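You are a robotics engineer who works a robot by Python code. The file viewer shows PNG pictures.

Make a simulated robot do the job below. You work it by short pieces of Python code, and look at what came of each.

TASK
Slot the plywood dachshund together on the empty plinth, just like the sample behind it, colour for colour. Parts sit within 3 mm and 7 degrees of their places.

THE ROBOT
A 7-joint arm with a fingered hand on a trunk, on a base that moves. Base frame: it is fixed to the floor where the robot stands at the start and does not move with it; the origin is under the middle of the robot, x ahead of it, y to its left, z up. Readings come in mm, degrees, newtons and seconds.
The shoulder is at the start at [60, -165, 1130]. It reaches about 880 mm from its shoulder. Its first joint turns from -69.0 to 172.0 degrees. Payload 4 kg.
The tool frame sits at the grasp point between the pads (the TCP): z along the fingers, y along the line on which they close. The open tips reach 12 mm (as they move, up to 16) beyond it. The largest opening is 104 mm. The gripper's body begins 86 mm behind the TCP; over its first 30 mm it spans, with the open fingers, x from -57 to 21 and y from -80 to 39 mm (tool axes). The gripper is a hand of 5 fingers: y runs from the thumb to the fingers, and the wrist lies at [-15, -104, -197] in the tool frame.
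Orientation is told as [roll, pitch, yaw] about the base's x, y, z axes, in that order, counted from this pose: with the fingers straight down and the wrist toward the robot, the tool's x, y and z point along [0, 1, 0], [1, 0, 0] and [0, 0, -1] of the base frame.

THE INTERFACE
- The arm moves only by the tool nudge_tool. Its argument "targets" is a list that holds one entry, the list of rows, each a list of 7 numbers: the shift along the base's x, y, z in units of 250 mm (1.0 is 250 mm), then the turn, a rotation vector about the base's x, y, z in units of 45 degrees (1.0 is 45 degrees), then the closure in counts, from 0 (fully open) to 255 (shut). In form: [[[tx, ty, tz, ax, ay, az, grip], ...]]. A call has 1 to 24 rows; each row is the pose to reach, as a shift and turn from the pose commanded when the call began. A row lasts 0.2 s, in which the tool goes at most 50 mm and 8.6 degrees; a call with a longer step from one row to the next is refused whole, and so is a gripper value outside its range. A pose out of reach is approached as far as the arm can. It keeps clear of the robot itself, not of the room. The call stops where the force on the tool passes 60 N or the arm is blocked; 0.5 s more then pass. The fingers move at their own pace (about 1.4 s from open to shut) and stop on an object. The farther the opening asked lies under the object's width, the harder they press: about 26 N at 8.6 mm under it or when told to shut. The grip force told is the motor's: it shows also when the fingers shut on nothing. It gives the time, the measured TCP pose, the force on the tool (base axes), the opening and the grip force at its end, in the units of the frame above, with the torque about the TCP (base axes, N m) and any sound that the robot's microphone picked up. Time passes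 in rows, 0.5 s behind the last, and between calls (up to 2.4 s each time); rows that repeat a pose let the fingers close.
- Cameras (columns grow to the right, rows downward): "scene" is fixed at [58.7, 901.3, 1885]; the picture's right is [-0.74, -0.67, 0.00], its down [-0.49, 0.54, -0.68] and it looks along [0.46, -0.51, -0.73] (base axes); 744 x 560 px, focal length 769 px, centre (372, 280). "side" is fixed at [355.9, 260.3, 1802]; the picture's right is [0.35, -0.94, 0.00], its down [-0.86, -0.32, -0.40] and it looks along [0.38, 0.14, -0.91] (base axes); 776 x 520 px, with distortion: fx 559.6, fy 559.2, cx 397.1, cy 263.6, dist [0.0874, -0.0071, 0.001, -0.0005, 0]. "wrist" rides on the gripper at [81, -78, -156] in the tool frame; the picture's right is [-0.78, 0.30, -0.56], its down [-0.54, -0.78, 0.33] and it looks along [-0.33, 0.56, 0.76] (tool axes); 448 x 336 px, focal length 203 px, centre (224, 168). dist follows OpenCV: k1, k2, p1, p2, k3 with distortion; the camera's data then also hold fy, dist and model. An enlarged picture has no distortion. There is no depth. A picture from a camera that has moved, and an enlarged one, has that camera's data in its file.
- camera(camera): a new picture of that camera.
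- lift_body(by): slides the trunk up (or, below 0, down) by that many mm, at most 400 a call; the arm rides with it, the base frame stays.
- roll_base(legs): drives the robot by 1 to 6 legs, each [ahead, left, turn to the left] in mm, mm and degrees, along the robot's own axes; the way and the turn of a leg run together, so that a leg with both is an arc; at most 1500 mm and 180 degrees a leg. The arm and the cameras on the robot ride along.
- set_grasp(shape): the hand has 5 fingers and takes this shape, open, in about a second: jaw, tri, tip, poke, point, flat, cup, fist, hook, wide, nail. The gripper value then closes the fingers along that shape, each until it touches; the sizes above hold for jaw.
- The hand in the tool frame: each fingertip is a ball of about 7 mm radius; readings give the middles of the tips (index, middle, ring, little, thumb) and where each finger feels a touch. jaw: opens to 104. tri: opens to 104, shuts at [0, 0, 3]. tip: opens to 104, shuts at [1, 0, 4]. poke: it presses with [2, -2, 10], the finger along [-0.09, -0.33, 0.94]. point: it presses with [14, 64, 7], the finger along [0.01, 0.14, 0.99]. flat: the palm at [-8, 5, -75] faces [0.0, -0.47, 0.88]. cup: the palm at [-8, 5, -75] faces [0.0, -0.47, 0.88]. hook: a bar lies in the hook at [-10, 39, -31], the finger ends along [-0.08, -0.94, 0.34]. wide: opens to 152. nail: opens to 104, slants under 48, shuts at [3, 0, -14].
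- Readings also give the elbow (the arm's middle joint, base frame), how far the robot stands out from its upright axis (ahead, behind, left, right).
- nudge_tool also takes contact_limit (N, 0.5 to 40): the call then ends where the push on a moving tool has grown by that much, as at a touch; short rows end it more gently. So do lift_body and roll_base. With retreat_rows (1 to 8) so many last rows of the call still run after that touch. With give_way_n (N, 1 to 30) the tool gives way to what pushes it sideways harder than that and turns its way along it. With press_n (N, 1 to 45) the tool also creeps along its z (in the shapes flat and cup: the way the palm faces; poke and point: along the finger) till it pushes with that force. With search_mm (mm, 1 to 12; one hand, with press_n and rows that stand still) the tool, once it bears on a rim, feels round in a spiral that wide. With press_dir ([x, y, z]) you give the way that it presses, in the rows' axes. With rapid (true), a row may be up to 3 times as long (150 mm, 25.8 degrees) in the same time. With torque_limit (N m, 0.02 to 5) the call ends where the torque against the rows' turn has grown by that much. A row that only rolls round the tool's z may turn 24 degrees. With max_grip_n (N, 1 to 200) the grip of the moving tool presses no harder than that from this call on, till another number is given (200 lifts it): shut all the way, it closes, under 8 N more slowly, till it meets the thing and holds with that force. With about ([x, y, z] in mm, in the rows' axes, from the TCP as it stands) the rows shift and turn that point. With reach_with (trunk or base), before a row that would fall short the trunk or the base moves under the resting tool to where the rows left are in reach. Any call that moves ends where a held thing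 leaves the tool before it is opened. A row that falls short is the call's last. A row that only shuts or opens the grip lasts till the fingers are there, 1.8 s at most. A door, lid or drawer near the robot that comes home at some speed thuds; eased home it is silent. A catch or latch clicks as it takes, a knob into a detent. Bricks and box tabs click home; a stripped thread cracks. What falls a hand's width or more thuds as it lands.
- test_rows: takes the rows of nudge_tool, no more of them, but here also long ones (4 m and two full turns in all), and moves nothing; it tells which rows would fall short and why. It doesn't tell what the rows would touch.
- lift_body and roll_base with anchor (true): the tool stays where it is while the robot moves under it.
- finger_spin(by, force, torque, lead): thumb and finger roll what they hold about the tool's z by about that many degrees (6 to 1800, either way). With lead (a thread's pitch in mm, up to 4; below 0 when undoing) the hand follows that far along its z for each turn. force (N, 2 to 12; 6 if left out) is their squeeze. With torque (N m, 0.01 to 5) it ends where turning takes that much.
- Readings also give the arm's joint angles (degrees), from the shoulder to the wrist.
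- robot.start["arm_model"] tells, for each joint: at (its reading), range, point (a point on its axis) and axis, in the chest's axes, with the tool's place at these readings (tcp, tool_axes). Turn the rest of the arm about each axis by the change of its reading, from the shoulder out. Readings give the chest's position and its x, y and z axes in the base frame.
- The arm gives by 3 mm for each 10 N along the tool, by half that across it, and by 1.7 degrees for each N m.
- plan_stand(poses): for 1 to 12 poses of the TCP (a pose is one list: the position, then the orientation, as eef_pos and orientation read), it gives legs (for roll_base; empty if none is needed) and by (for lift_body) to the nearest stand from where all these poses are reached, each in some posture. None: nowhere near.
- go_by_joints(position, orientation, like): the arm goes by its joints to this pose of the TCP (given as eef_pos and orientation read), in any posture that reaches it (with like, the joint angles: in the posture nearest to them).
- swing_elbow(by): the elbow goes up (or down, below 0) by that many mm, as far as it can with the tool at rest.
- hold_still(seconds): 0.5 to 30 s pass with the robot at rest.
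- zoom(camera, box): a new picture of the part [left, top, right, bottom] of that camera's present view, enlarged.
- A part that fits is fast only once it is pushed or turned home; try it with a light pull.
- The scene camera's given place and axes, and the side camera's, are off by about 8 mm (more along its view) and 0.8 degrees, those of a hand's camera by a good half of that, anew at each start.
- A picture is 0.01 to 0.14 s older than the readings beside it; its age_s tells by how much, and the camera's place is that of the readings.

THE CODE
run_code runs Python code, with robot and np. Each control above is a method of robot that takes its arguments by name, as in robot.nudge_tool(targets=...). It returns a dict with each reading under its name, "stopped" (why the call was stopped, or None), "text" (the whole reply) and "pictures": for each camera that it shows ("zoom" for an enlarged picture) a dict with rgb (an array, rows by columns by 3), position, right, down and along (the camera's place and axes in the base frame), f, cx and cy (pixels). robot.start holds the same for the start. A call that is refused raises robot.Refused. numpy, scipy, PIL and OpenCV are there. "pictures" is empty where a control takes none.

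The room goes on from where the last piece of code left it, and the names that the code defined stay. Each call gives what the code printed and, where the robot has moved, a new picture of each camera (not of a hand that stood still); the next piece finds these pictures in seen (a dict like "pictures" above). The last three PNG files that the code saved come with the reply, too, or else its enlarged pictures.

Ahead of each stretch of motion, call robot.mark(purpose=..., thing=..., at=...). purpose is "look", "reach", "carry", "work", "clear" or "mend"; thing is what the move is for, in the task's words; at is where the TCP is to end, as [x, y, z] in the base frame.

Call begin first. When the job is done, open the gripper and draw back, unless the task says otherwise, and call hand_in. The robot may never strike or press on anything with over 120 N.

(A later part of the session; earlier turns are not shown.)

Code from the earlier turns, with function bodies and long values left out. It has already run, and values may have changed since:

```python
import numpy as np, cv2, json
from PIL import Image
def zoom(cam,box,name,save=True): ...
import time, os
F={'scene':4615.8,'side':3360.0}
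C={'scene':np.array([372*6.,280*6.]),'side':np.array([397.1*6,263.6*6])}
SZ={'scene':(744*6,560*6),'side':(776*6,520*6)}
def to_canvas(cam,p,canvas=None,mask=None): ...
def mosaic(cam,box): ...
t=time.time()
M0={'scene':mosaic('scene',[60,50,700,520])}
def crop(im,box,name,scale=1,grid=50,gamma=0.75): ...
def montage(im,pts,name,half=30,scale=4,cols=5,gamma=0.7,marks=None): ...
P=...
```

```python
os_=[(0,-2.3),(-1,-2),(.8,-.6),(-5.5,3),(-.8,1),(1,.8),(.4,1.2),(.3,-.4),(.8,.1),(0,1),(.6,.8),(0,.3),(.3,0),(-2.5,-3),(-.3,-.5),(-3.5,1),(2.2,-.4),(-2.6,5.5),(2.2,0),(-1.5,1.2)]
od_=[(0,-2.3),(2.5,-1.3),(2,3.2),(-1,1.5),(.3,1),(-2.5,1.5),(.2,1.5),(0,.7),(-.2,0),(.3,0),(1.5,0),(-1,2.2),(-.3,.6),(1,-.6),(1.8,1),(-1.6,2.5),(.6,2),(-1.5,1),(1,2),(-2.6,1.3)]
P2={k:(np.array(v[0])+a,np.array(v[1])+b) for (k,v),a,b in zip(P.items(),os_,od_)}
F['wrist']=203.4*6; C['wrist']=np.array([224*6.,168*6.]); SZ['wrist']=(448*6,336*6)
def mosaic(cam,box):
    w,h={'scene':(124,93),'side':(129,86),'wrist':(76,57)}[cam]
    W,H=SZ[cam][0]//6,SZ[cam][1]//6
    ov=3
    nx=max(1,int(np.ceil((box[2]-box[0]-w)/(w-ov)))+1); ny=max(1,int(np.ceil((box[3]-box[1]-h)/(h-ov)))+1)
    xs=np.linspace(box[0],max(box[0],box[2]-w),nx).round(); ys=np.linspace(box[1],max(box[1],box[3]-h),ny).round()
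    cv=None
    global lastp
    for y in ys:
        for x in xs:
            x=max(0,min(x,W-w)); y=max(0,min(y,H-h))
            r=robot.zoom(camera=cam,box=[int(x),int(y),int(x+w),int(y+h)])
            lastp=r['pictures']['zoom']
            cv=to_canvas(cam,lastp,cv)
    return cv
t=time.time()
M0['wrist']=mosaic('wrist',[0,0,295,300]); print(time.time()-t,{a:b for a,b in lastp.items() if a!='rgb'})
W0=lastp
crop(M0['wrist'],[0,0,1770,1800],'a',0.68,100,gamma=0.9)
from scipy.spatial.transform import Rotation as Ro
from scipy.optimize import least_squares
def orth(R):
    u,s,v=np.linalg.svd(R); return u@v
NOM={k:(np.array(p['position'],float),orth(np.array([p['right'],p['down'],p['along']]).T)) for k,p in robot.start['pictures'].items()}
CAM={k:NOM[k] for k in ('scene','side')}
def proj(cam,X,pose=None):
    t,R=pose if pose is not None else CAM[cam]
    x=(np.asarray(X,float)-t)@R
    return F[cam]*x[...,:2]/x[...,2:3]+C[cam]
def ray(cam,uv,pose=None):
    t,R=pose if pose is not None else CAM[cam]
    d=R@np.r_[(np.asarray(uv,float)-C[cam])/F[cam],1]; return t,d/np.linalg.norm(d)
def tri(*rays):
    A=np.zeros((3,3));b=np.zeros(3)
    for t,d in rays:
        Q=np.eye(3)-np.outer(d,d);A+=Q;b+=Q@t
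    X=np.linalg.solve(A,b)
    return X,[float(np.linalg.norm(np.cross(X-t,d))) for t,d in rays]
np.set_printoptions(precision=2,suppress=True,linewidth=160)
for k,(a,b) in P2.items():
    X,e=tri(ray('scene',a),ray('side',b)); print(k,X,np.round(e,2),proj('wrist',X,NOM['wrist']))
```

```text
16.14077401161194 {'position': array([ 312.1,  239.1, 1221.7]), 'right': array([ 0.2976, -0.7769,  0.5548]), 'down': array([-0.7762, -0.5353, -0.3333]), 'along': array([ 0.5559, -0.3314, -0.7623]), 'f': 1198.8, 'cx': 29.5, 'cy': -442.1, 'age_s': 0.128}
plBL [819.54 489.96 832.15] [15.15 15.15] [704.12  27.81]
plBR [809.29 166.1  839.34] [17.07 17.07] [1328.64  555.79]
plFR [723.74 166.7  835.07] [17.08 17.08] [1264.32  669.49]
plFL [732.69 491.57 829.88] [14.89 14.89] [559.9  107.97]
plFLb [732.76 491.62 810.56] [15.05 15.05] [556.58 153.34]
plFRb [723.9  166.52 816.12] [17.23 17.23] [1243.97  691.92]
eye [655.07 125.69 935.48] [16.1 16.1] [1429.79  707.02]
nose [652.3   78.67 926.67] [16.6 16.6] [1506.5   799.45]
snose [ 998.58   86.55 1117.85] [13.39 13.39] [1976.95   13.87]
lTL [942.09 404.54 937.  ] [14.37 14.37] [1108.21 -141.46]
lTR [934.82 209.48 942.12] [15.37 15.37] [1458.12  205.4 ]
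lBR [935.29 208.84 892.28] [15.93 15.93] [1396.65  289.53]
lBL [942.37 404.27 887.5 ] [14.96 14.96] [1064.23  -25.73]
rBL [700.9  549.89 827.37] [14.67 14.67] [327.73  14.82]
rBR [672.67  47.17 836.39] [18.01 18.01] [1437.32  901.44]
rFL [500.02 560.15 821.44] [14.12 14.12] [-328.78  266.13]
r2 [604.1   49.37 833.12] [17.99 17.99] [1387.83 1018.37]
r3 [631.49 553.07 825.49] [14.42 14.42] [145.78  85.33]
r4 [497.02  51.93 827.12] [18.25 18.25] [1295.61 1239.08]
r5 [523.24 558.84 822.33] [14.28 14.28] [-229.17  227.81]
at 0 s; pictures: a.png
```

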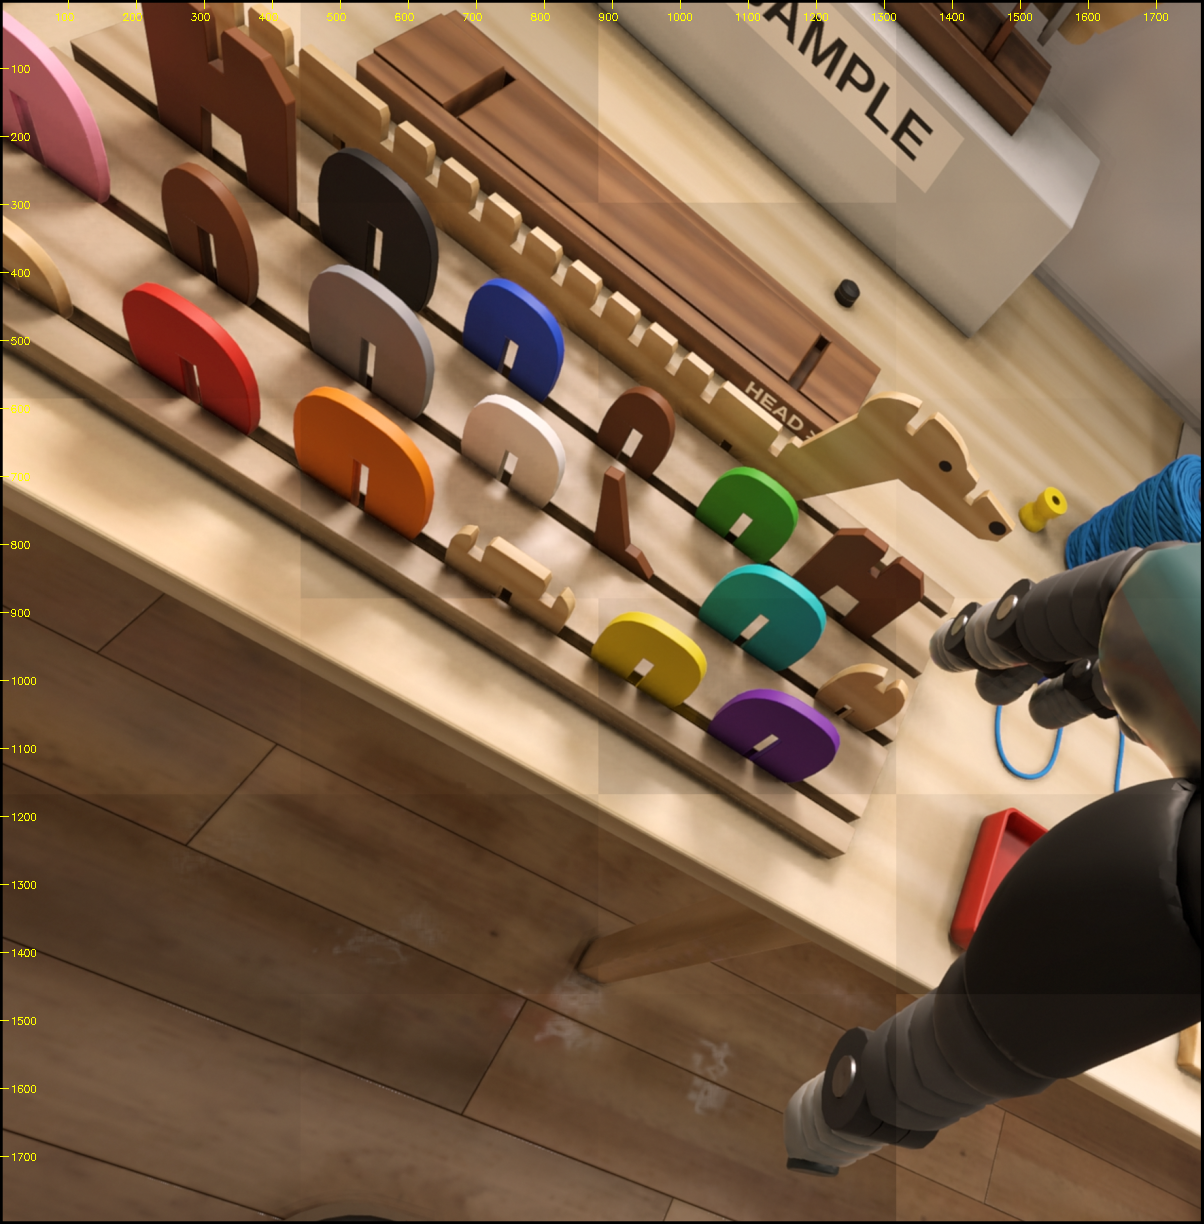

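```python
PW={'plBL':(670.6,16.2),'plBR':(1295.6,544),'plFL':(525,91),'eye':(1389.7,685.3),'nose':(1466,776.5),'lTR':(1417.6,204.4),'lBR':(1361.8,282.4),'r4':(1267.6,1185),'plFLb':(527,130),'r2':(1358,980)}
pad=lambda im: np.pad(im,((0,0),(0,0),(0,0)))
montage(np.pad(M0['wrist'],((30,0),(0,0),(0,0))),[(x,y+30) for x,y in PW.values()],'c',half=24,scale=5)
R0=np.array([[0,1,0],[1,0,0],[0,0,-1.]]).T
def Rtool(o): return Ro.from_euler('xyz',o,degrees=True).as_matrix()@R0
def tips_base(r):
    return np.array(r['eef_pos'])+np.array(r['fingertips'])@Rtool(r['orientation']).T
tb=tips_base(robot.start); print(tb); print(proj('scene',tb)); print(proj('side',tb)); print(proj('wrist',tb,NOM['wrist']))
crop(M0['scene'],[3080,1150,3800,1850],'a',1.6,50)
crop(M0['side'],[2900,2680,3450,3120],'b',2,50)
```

```text
[[ 447.29  164.01 1061.81]
 [ 448.79  147.21 1061.68]
 [ 448.7   130.1  1065.25]
 [ 447.13  115.47 1084.83]
 [ 330.4   158.3  1063.6 ]]
[[3043.05 1564.25]
 [3076.62 1526.33]
 [3117.62 1480.91]
 [3166.86 1397.87]
 [3461.75 1779.55]]
[[2970.7  2792.53]
 [3050.58 2815.47]
 [3133.91 2845.71]
 [3222.97 2875.08]
 [2829.35 3401.7 ]]
[[1398.27  945.06]
 [1468.45  988.91]
 [1547.31 1031.57]
 [1677.94 1046.71]
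 [1192.92 1641.48]]
at 0 s; pictures: c.png, a.png, b.png
```

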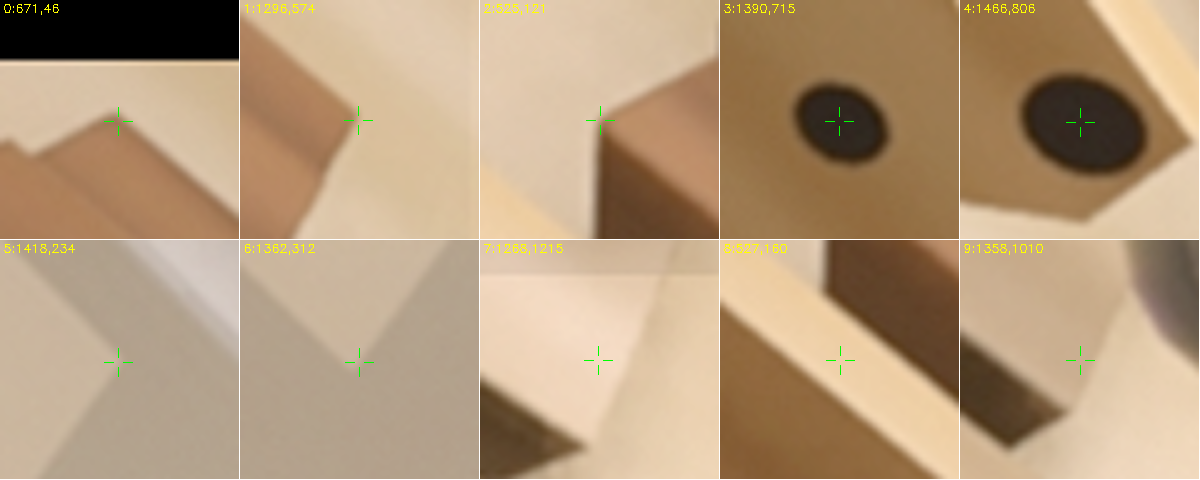

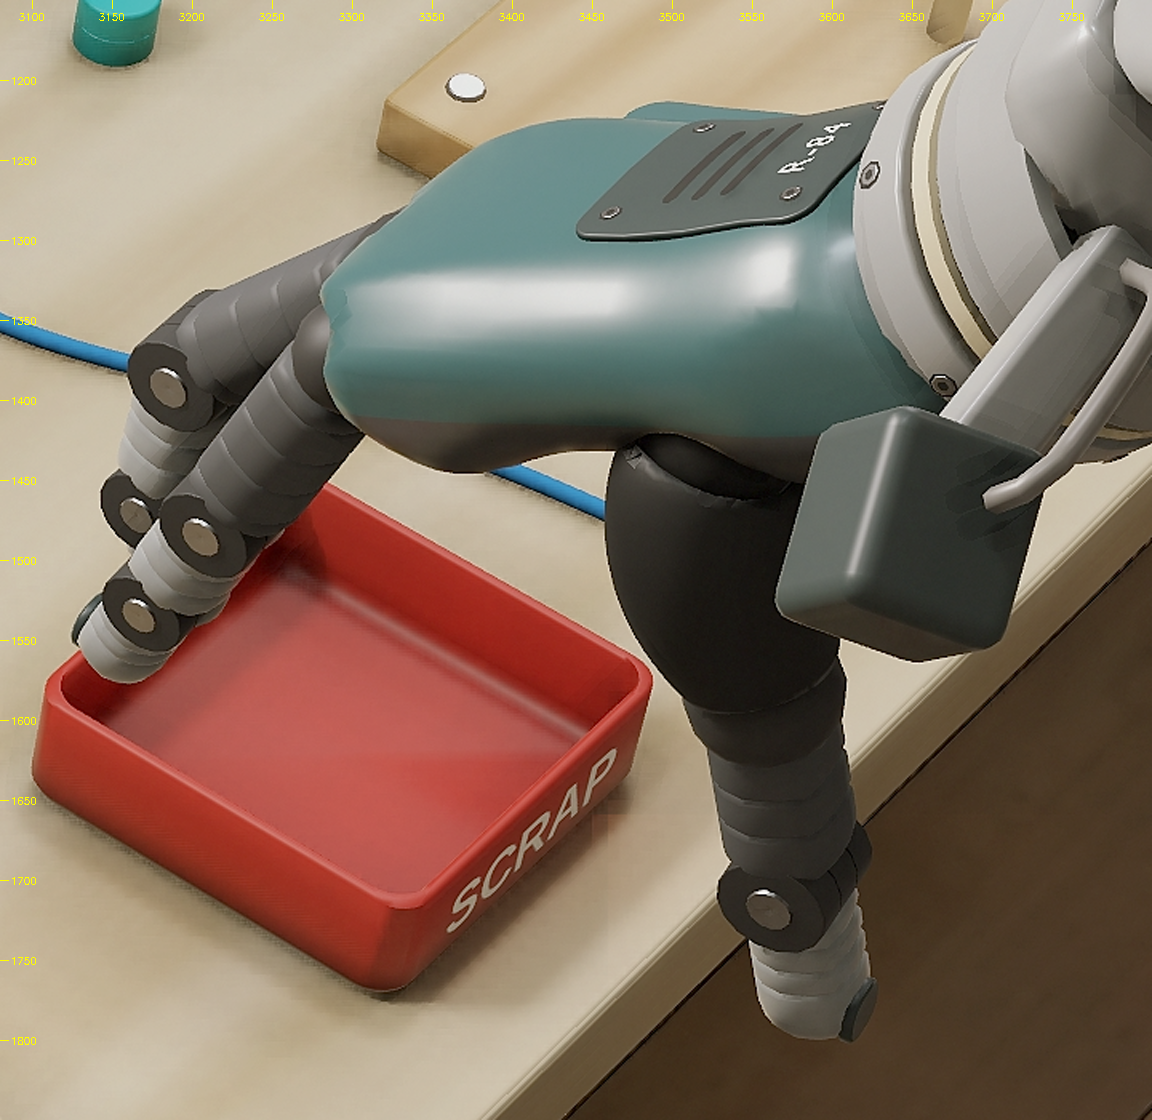

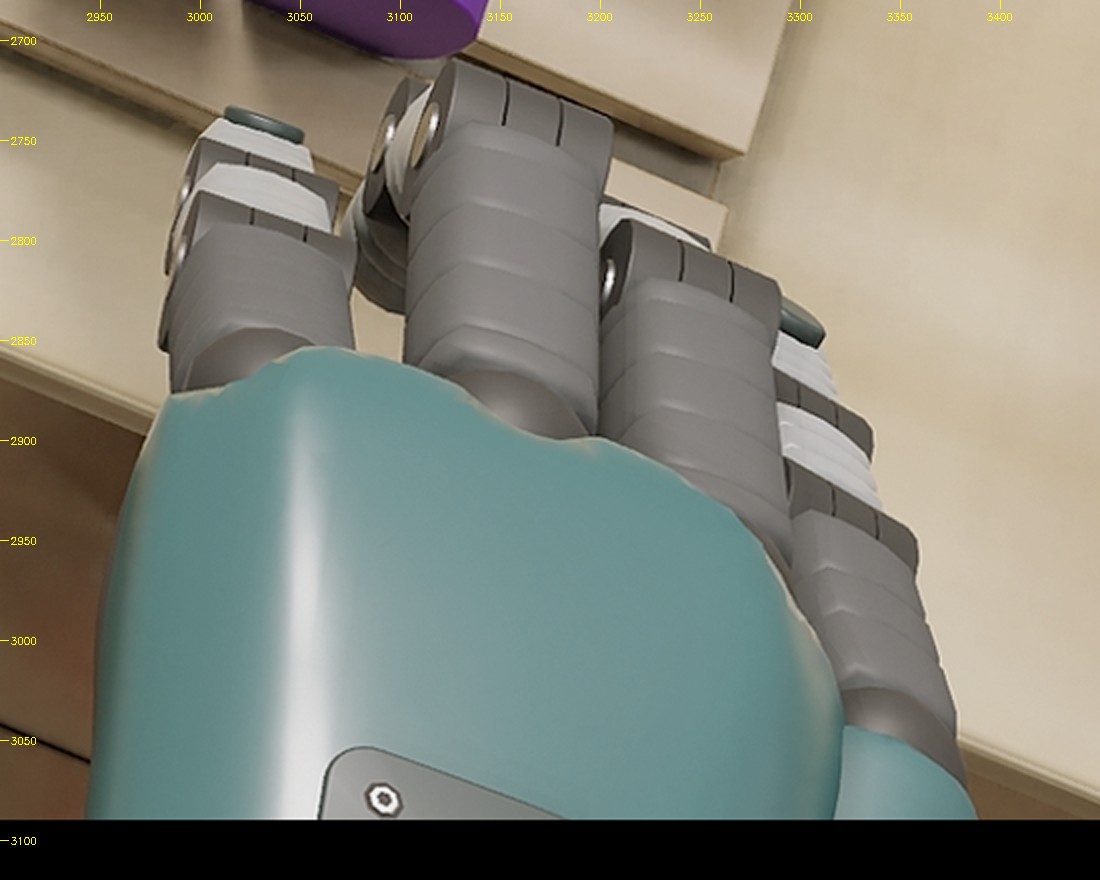

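```python
ow={'plBL':(-.4,-1.5),'plBR':(0,-.4),'plFL':(-.6,.5),'eye':(.4,.4),'nose':(.8,.5),'lTR':(.2,0),'lBR':(-1,2),'r4':(-2,17.5),'r2':(-2,10.4)}
POSE=[(np.array(robot.start['eef_pos']),Rtool(robot.start['orientation']))]
WPOSE=[NOM['wrist']]
OBS=[] # (cam, poseidx, name, uv, sigma)  names starting with 'h_' are in the tool frame
for k,(a,b) in P2.items():
    OBS.append(('scene',0,k,a,0.8)); OBS.append(('side',0,k,b,0.8))
for k,o in ow.items(): OBS.append(('wrist',0,k,np.array(PW[k])+o,0.8))
HFIX={'h_idx0':np.array(robot.start['fingertips'][0]),'h_th0':np.array(robot.start['fingertips'][4])}
OBS+=[('scene',0,'h_idx0',np.array([3160,1550.]),5),('scene',0,'h_th0',np.array([3589,1768.]),5),('side',0,'h_idx0',np.array([3026,2770.]),8),
      ('wrist',0,'h_idx0',np.array([1405,948.]),6),('wrist',0,'h_th0',np.array([1205,1672.]),12)]
HINIT={}
EXTRA=[]
def apply(nom,d): 
    t,R=nom; return t+R@d[:3], R@Ro.from_rotvec(np.radians(d[3:])).as_matrix()
PTS={}
XC=np.zeros(18)
def bundle(verbose=True,psig=(0.5,0.15)):
    global CAM,XC,PTS,DP
    names=sorted({o[2] for o in OBS if o[2] not in HFIX})
    for n in names:
        if n in PTS: continue
        if n.startswith('h_'): PTS[n]=np.array(HINIT.get(n,[0,0,-100.]),float)
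        else: PTS[n]=tri(*[ray(o[0],o[3],apply(WPOSE[o[1]],XC[12:18]) if o[0]=='wrist' else None) for o in OBS if o[2]==n])[0]
    idx={n:18+3*i for i,n in enumerate(names)}
    npz=len(POSE); b0=18+3*len(names)
    x0=np.r_[XC,np.concatenate([PTS[n] for n in names]),np.zeros(6*npz)]
    def res(x,detail=False):
        cams={'scene':apply(NOM['scene'],x[0:6]),'side':apply(NOM['side'],x[6:12])}
        dps=[(x[b0+6*i:b0+6*i+3],Ro.from_rotvec(np.radians(x[b0+6*i+3:b0+6*i+6])).as_matrix()) for i in range(npz)]
        wc=[]
        for i in range(npz):
            t,R=apply(WPOSE[i],x[12:18]); wc.append((POSE[i][0]+dps[i][0]+dps[i][1]@(t-POSE[i][0]),dps[i][1]@R))
        g=lambda n: HFIX[n] if n in HFIX else x[idx[n]:idx[n]+3]
        r=[]
        for cam,pi,n,uv,s in OBS:
            X=g(n)
            if n.startswith('h_'): X=POSE[pi][0]+dps[pi][0]+dps[pi][1]@POSE[pi][1]@X
            r.append((proj(cam,X,wc[pi] if cam=='wrist' else cams[cam])-uv)/s)
        if detail: return r
        r.append(x[0:6]/[8,8,14,.8,.8,.8]); r.append(x[6:12]/[8,8,14,.8,.8,.8]); r.append(x[12:18]/[3,3,5,.4,.4,.4])
        r.append((x[b0:].reshape(-1,6)/np.repeat(psig,3)).ravel())
        zp=np.array([g(n)[2] for n in('plBL','plBR','plFR','plFL')]); r.append((zp-zp.mean())/0.15)
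        zp=np.array([g(n)[2] for n in('rBL','rBR','rFL','r2','r3','r4','r5')]); r.append((zp-zp.mean())/0.15)
        r.append(np.array([g('lTL')[2]-g('lTR')[2],g('lBL')[2]-g('lBR')[2]])/0.2)
        r.append((g('lTL')[:2]-g('lBL')[:2])/0.3); r.append((g('lTR')[:2]-g('lBR')[:2])/0.3)
        for e in EXTRA: r.append(np.atleast_1d(e(g)))
        return np.concatenate(r)
    s=least_squares(res,x0,method='lm' if len(res(x0))>=len(x0) else 'trf')
    x=s.x; XC=x[:18].copy(); DP=x[b0:].reshape(-1,6)
    CAM={'scene':apply(NOM['scene'],x[0:6]),'side':apply(NOM['side'],x[6:12])}
    for n in names: PTS[n]=x[idx[n]:idx[n]+3].copy()
    cov=np.linalg.pinv(s.jac.T@s.jac); sd=np.sqrt(np.diag(cov))
    print('cost',2*s.cost,len(s.fun)-len(x)); print(XC.reshape(3,6)); print('sd plFL',sd[idx['plFL']:idx['plFL']+3],'rFL',sd[idx['rFL']:idx['rFL']+3])
    for o,r in zip(OBS,res(x,True)):
        if np.abs(r).max()>1.8: print('  res',o[0],o[1],o[2],r*o[4])
    if verbose:
        for n in names: print(n,PTS[n])
bundle()
```

```text
cost 19.09416347595422 65
[[ 1.4   2.98 13.51 -0.03 -1.36 -0.08]
 [-7.68  0.99  6.98 -0.38 -0.17 -0.06]
 [-1.22 -1.82  1.37 -0.24  0.06  0.21]]
sd plFL [3.69 3.02 3.54] rFL [2.53 3.01 3.49]
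eye [666.72 137.87 920.58]
lBL [957.09 419.62 868.99]
lBR [954.68 221.08 868.98]
lTL [957.03 419.63 918.57]
lTR [954.71 221.19 918.55]
nose [664.68  90.35 910.87]
plBL [828.98 505.31 818.97]
plBR [824.84 178.27 818.97]
plFL [740.38 506.24 819.02]
plFLb [740.3  506.4  800.18]
plFR [736.24 179.63 818.95]
plFRb [736.61 179.41 799.55]
r2 [615.85  62.05 819.27]
r3 [636.61 566.76 819.24]
r4 [506.87  66.39 819.22]
r5 [527.55 571.36 819.25]
rBL [706.84 564.29 819.21]
rBR [686.12  58.89 819.25]
rFL [504.23 572.44 819.23]
snose [1028.45   91.89 1088.69]
at 0 s; pictures: none, as the robot has not moved
```

```python
def rect(im,cam,O,U,V,ur,vr,res=0.25,pose=None,gamma=0.75):
    # picture: columns along U (ur[0]..ur[1]), rows along V from vr[1] (top) down to vr[0]
    us=np.arange(ur[0],ur[1],res)+res/2; vs=np.arange(vr[1],vr[0],-res)-res/2
    X=np.asarray(O,float)+us[None,:,None]*np.asarray(U,float)+vs[:,None,None]*np.asarray(V,float)
    uv=(proj(cam,X,pose)-0.5).astype(np.float32)
    o=cv2.remap(im,uv[...,0],uv[...,1],cv2.INTER_CUBIC)
    return np.ascontiguousarray((255*(o/255.)**gamma).astype(np.uint8))
def ticks(o,ur,vr,res,step=10,lab=20,lines=False):
    o=o.copy(); ov=o.copy()
    for u in np.arange(np.ceil(ur[0]/step)*step,ur[1],step):
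        X=int(round((u-ur[0])/res-0.5)); cv2.line(o,(X,0),(X,6),(255,255,0),1)
        if lines: cv2.line(ov,(X,0),(X,o.shape[0]),(0,255,255),1)
        if round(u)%lab==0: cv2.putText(o,'%d'%round(u),(X-10,17),0,0.35,(255,255,0),1)
    for v in np.arange(np.ceil(vr[0]/step)*step,vr[1],step):
        Y=int(round((vr[1]-v)/res-0.5)); cv2.line(o,(0,Y),(6,Y),(255,255,0),1)
        if lines: cv2.line(ov,(0,Y),(o.shape[1],Y),(0,255,255),1)
        if round(v)%lab==0: cv2.putText(o,'%d'%round(v),(8,Y+4),0,0.35,(255,255,0),1)
    return cv2.addWeighted(o,0.8,ov,0.2,0) if lines else o
def save(o,n): Image.fromarray(o).save(n+'.png')
EZ=np.array([0,0,1.])
def unit(v): return v/np.linalg.norm(v)
def frames():
    global RO,RU,RV,PO,PU,PV,ZR,ZP
    ZR=np.mean([PTS[n][2] for n in('rBL','rBR','rFL','r2','r3','r4','r5')]); ZP=np.mean([PTS[n][2] for n in('plBL','plBR','plFR','plFL')])
    u=(PTS['rBR']-PTS['rBL'])+(PTS['r2']-PTS['r3'])+(PTS['r4']-PTS['r5']); u[2]=0; RU=unit(u); RV=np.cross(EZ,RU)
    RO=np.mean([PTS[n] for n in('rBL','rBR','r2','r3','r4','r5')],0); RO=RO+RV*((PTS['rBL']+PTS['rBR'])/2-RO).dot(RV); RO[2]=ZR
    u=(PTS['plBR']-PTS['plBL'])+(PTS['plFR']-PTS['plFL']); u[2]=0; PU=unit(u); PV=np.cross(EZ,PU)
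    PO=np.mean([PTS[n] for n in('plBL','plBR','plFR','plFL')],0)
    print('rack',RO,np.degrees(np.arctan2(RV[1],RV[0])),'plinth',PO,np.degrees(np.arctan2(PV[1],PV[0])))
frames()
ur,vr=(-265,265),(-210,10)
save(np.vstack([ticks(rect(M0[c],c,RO,RU,RV,ur,vr,0.4),ur,vr,0.4) for c in('side','scene')]),'a')
ur,vr=(-170,170),(-50,50)
save(np.vstack([ticks(rect(M0[c],c,PO,PU,PV,ur,vr,0.25),ur,vr,0.25) for c in('side','scene')]),'b')
```

```text
rack [696.47 311.55 819.24] -2.3491373075730926 plinth [782.61 342.36 818.98] -0.7259399532280874
at 0 s; pictures: a.png, b.png
```

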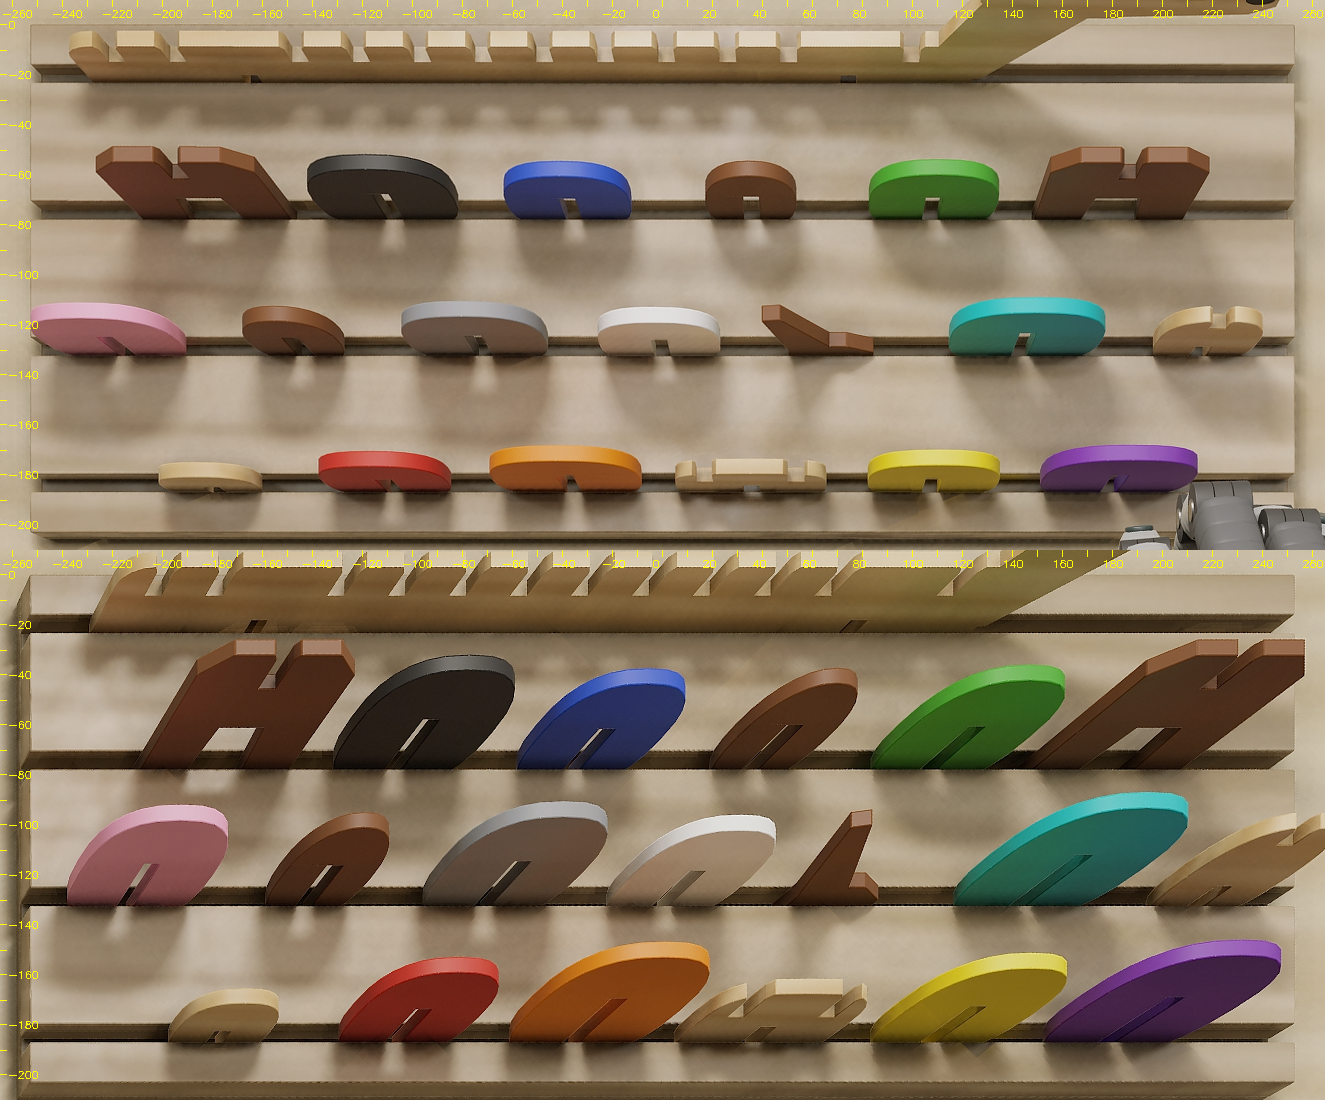

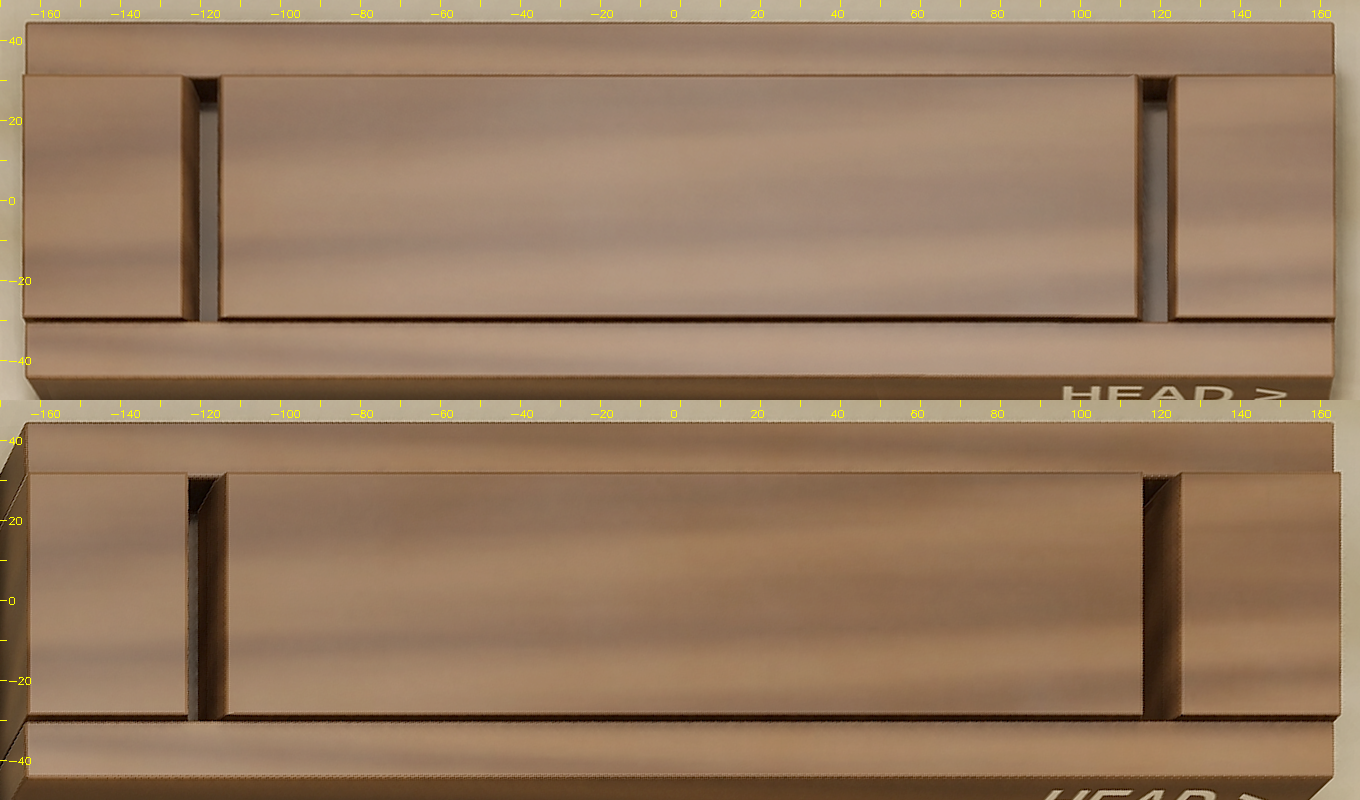

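```python
ROWV=[-19.6,-74.1,-128.6,-183.1]
WC0=apply(WPOSE[0],XC[12:18])
def rowview(i,ur,vr,res,cams=('scene','wrist'),th=3):
    O=RO+RV*(ROWV[i]-th); O=np.array([O[0],O[1],800.])
    return np.vstack([ticks(rect(M0[c],c,O,RU,EZ,ur,vr,res,WC0 if c=='wrist' else None),ur,vr,res,lines=True) for c in cams])
save(rowview(0,(-245,20),(10,65),0.2,('scene','side','wrist')),'a')
save(rowview(0,(0,260),(10,145),0.2,('scene','wrist')),'b')
save(np.vstack([rowview(i,(-245,10),(10,90),0.2,('scene',)) for i in (1,2,3)]),'c')
```

```text
at 0 s; pictures: a.png, b.png, c.png
```

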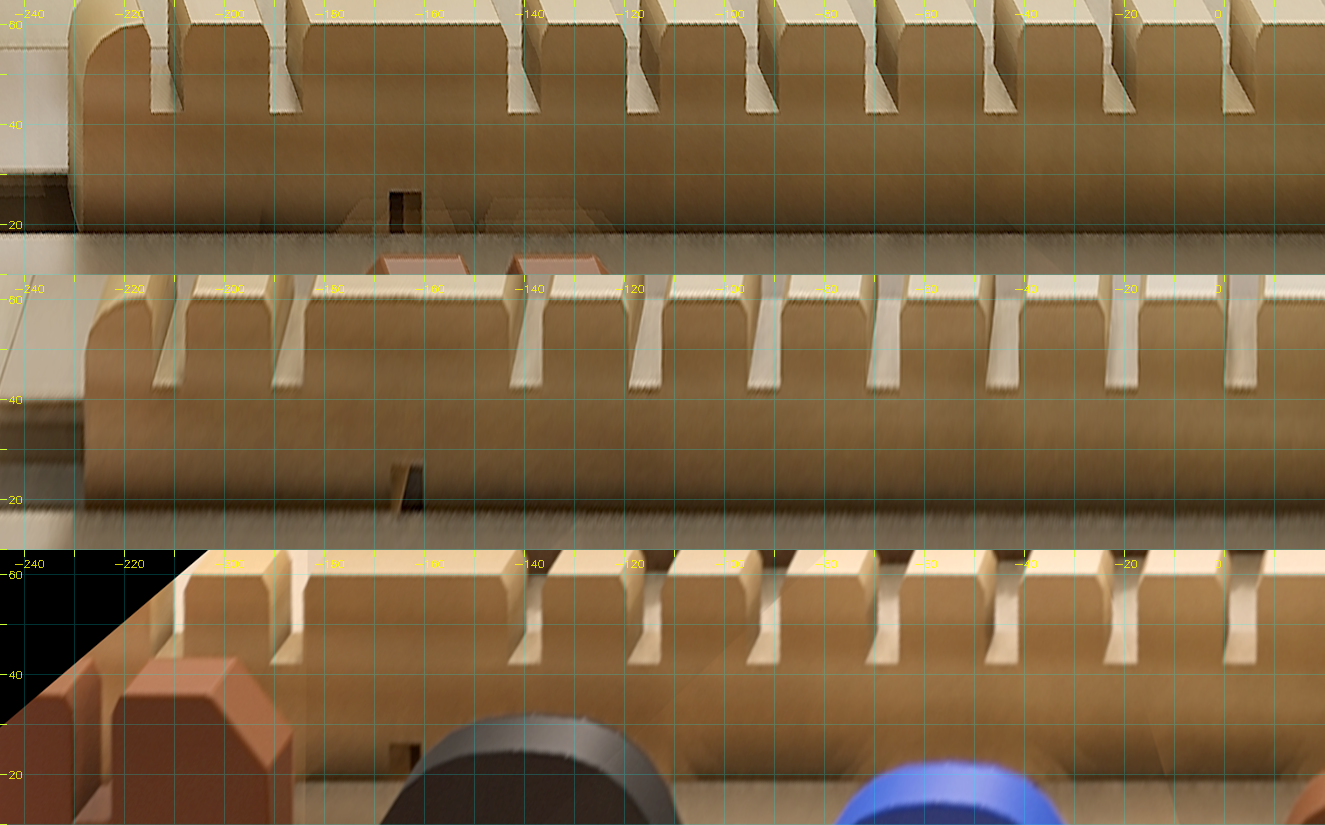

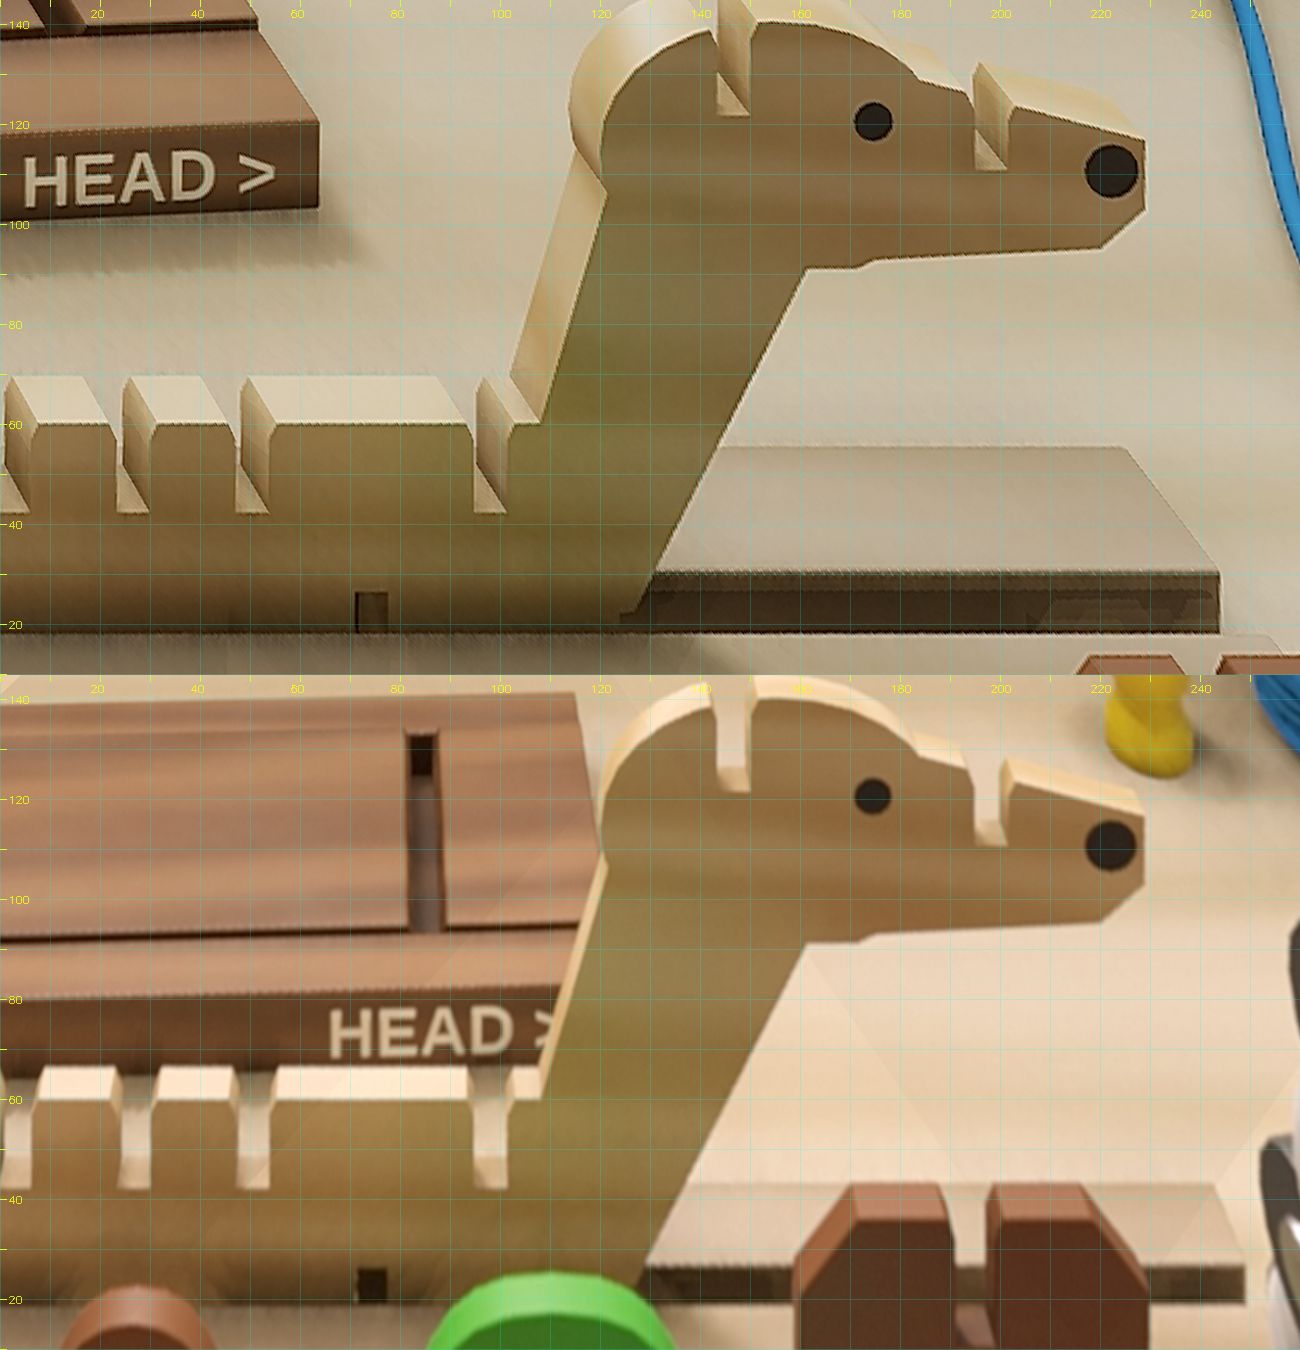

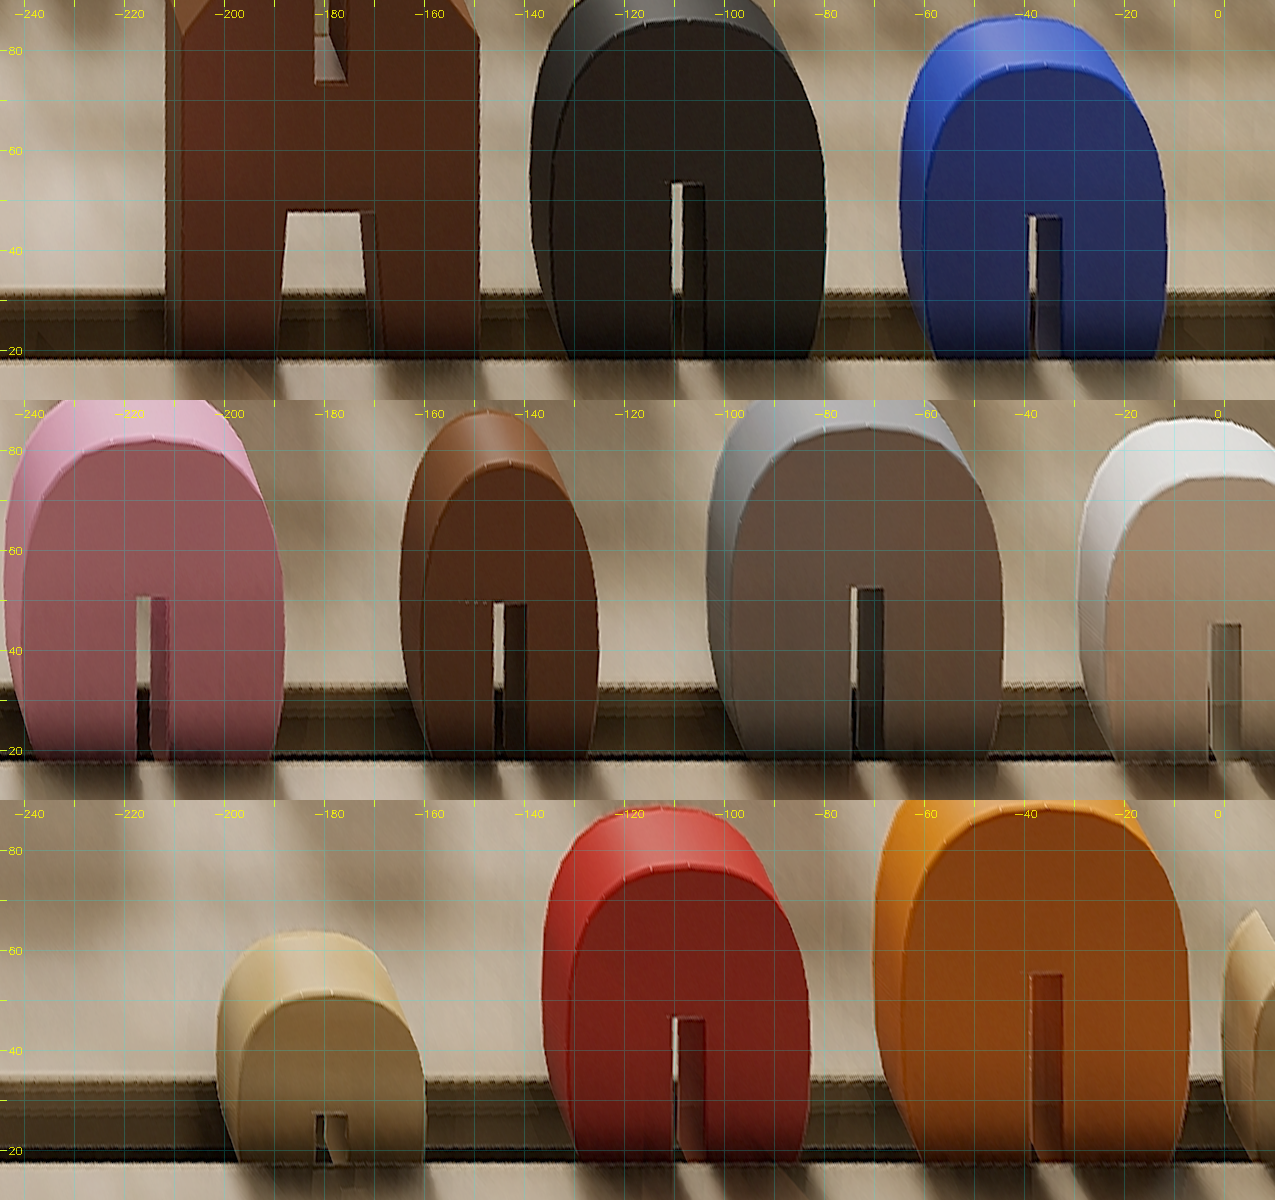

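```python
save(np.vstack([rowview(i,(0,255),(10,90),0.2,('scene',)) for i in (1,2,3)]),'a')
save(np.vstack([rowview(i,(0,255),(10,90),0.2,('wrist',)) for i in (1,2,3)]),'b')
# sample plinth corners
SP={'sFL':((812,1592),(2334,677)),'sFR':((1647,1043),(3360,976)),'sFLb':((813,1651),(2335,717)),'sFRb':((1652,1089),(3351,1010))}
montage(M0['scene'],[v[0] for v in SP.values()],'c1',half=30,scale=5,cols=4)
montage(M0['side'],[v[1] for v in SP.values()],'c2',half=30,scale=5,cols=4)
save(np.vstack([np.array(Image.open('c1.png')),np.array(Image.open('c2.png'))]),'c'); os.remove('c1.png'); os.remove('c2.png')
```

```text
at 0 s; pictures: a.png, b.png, c.png
```

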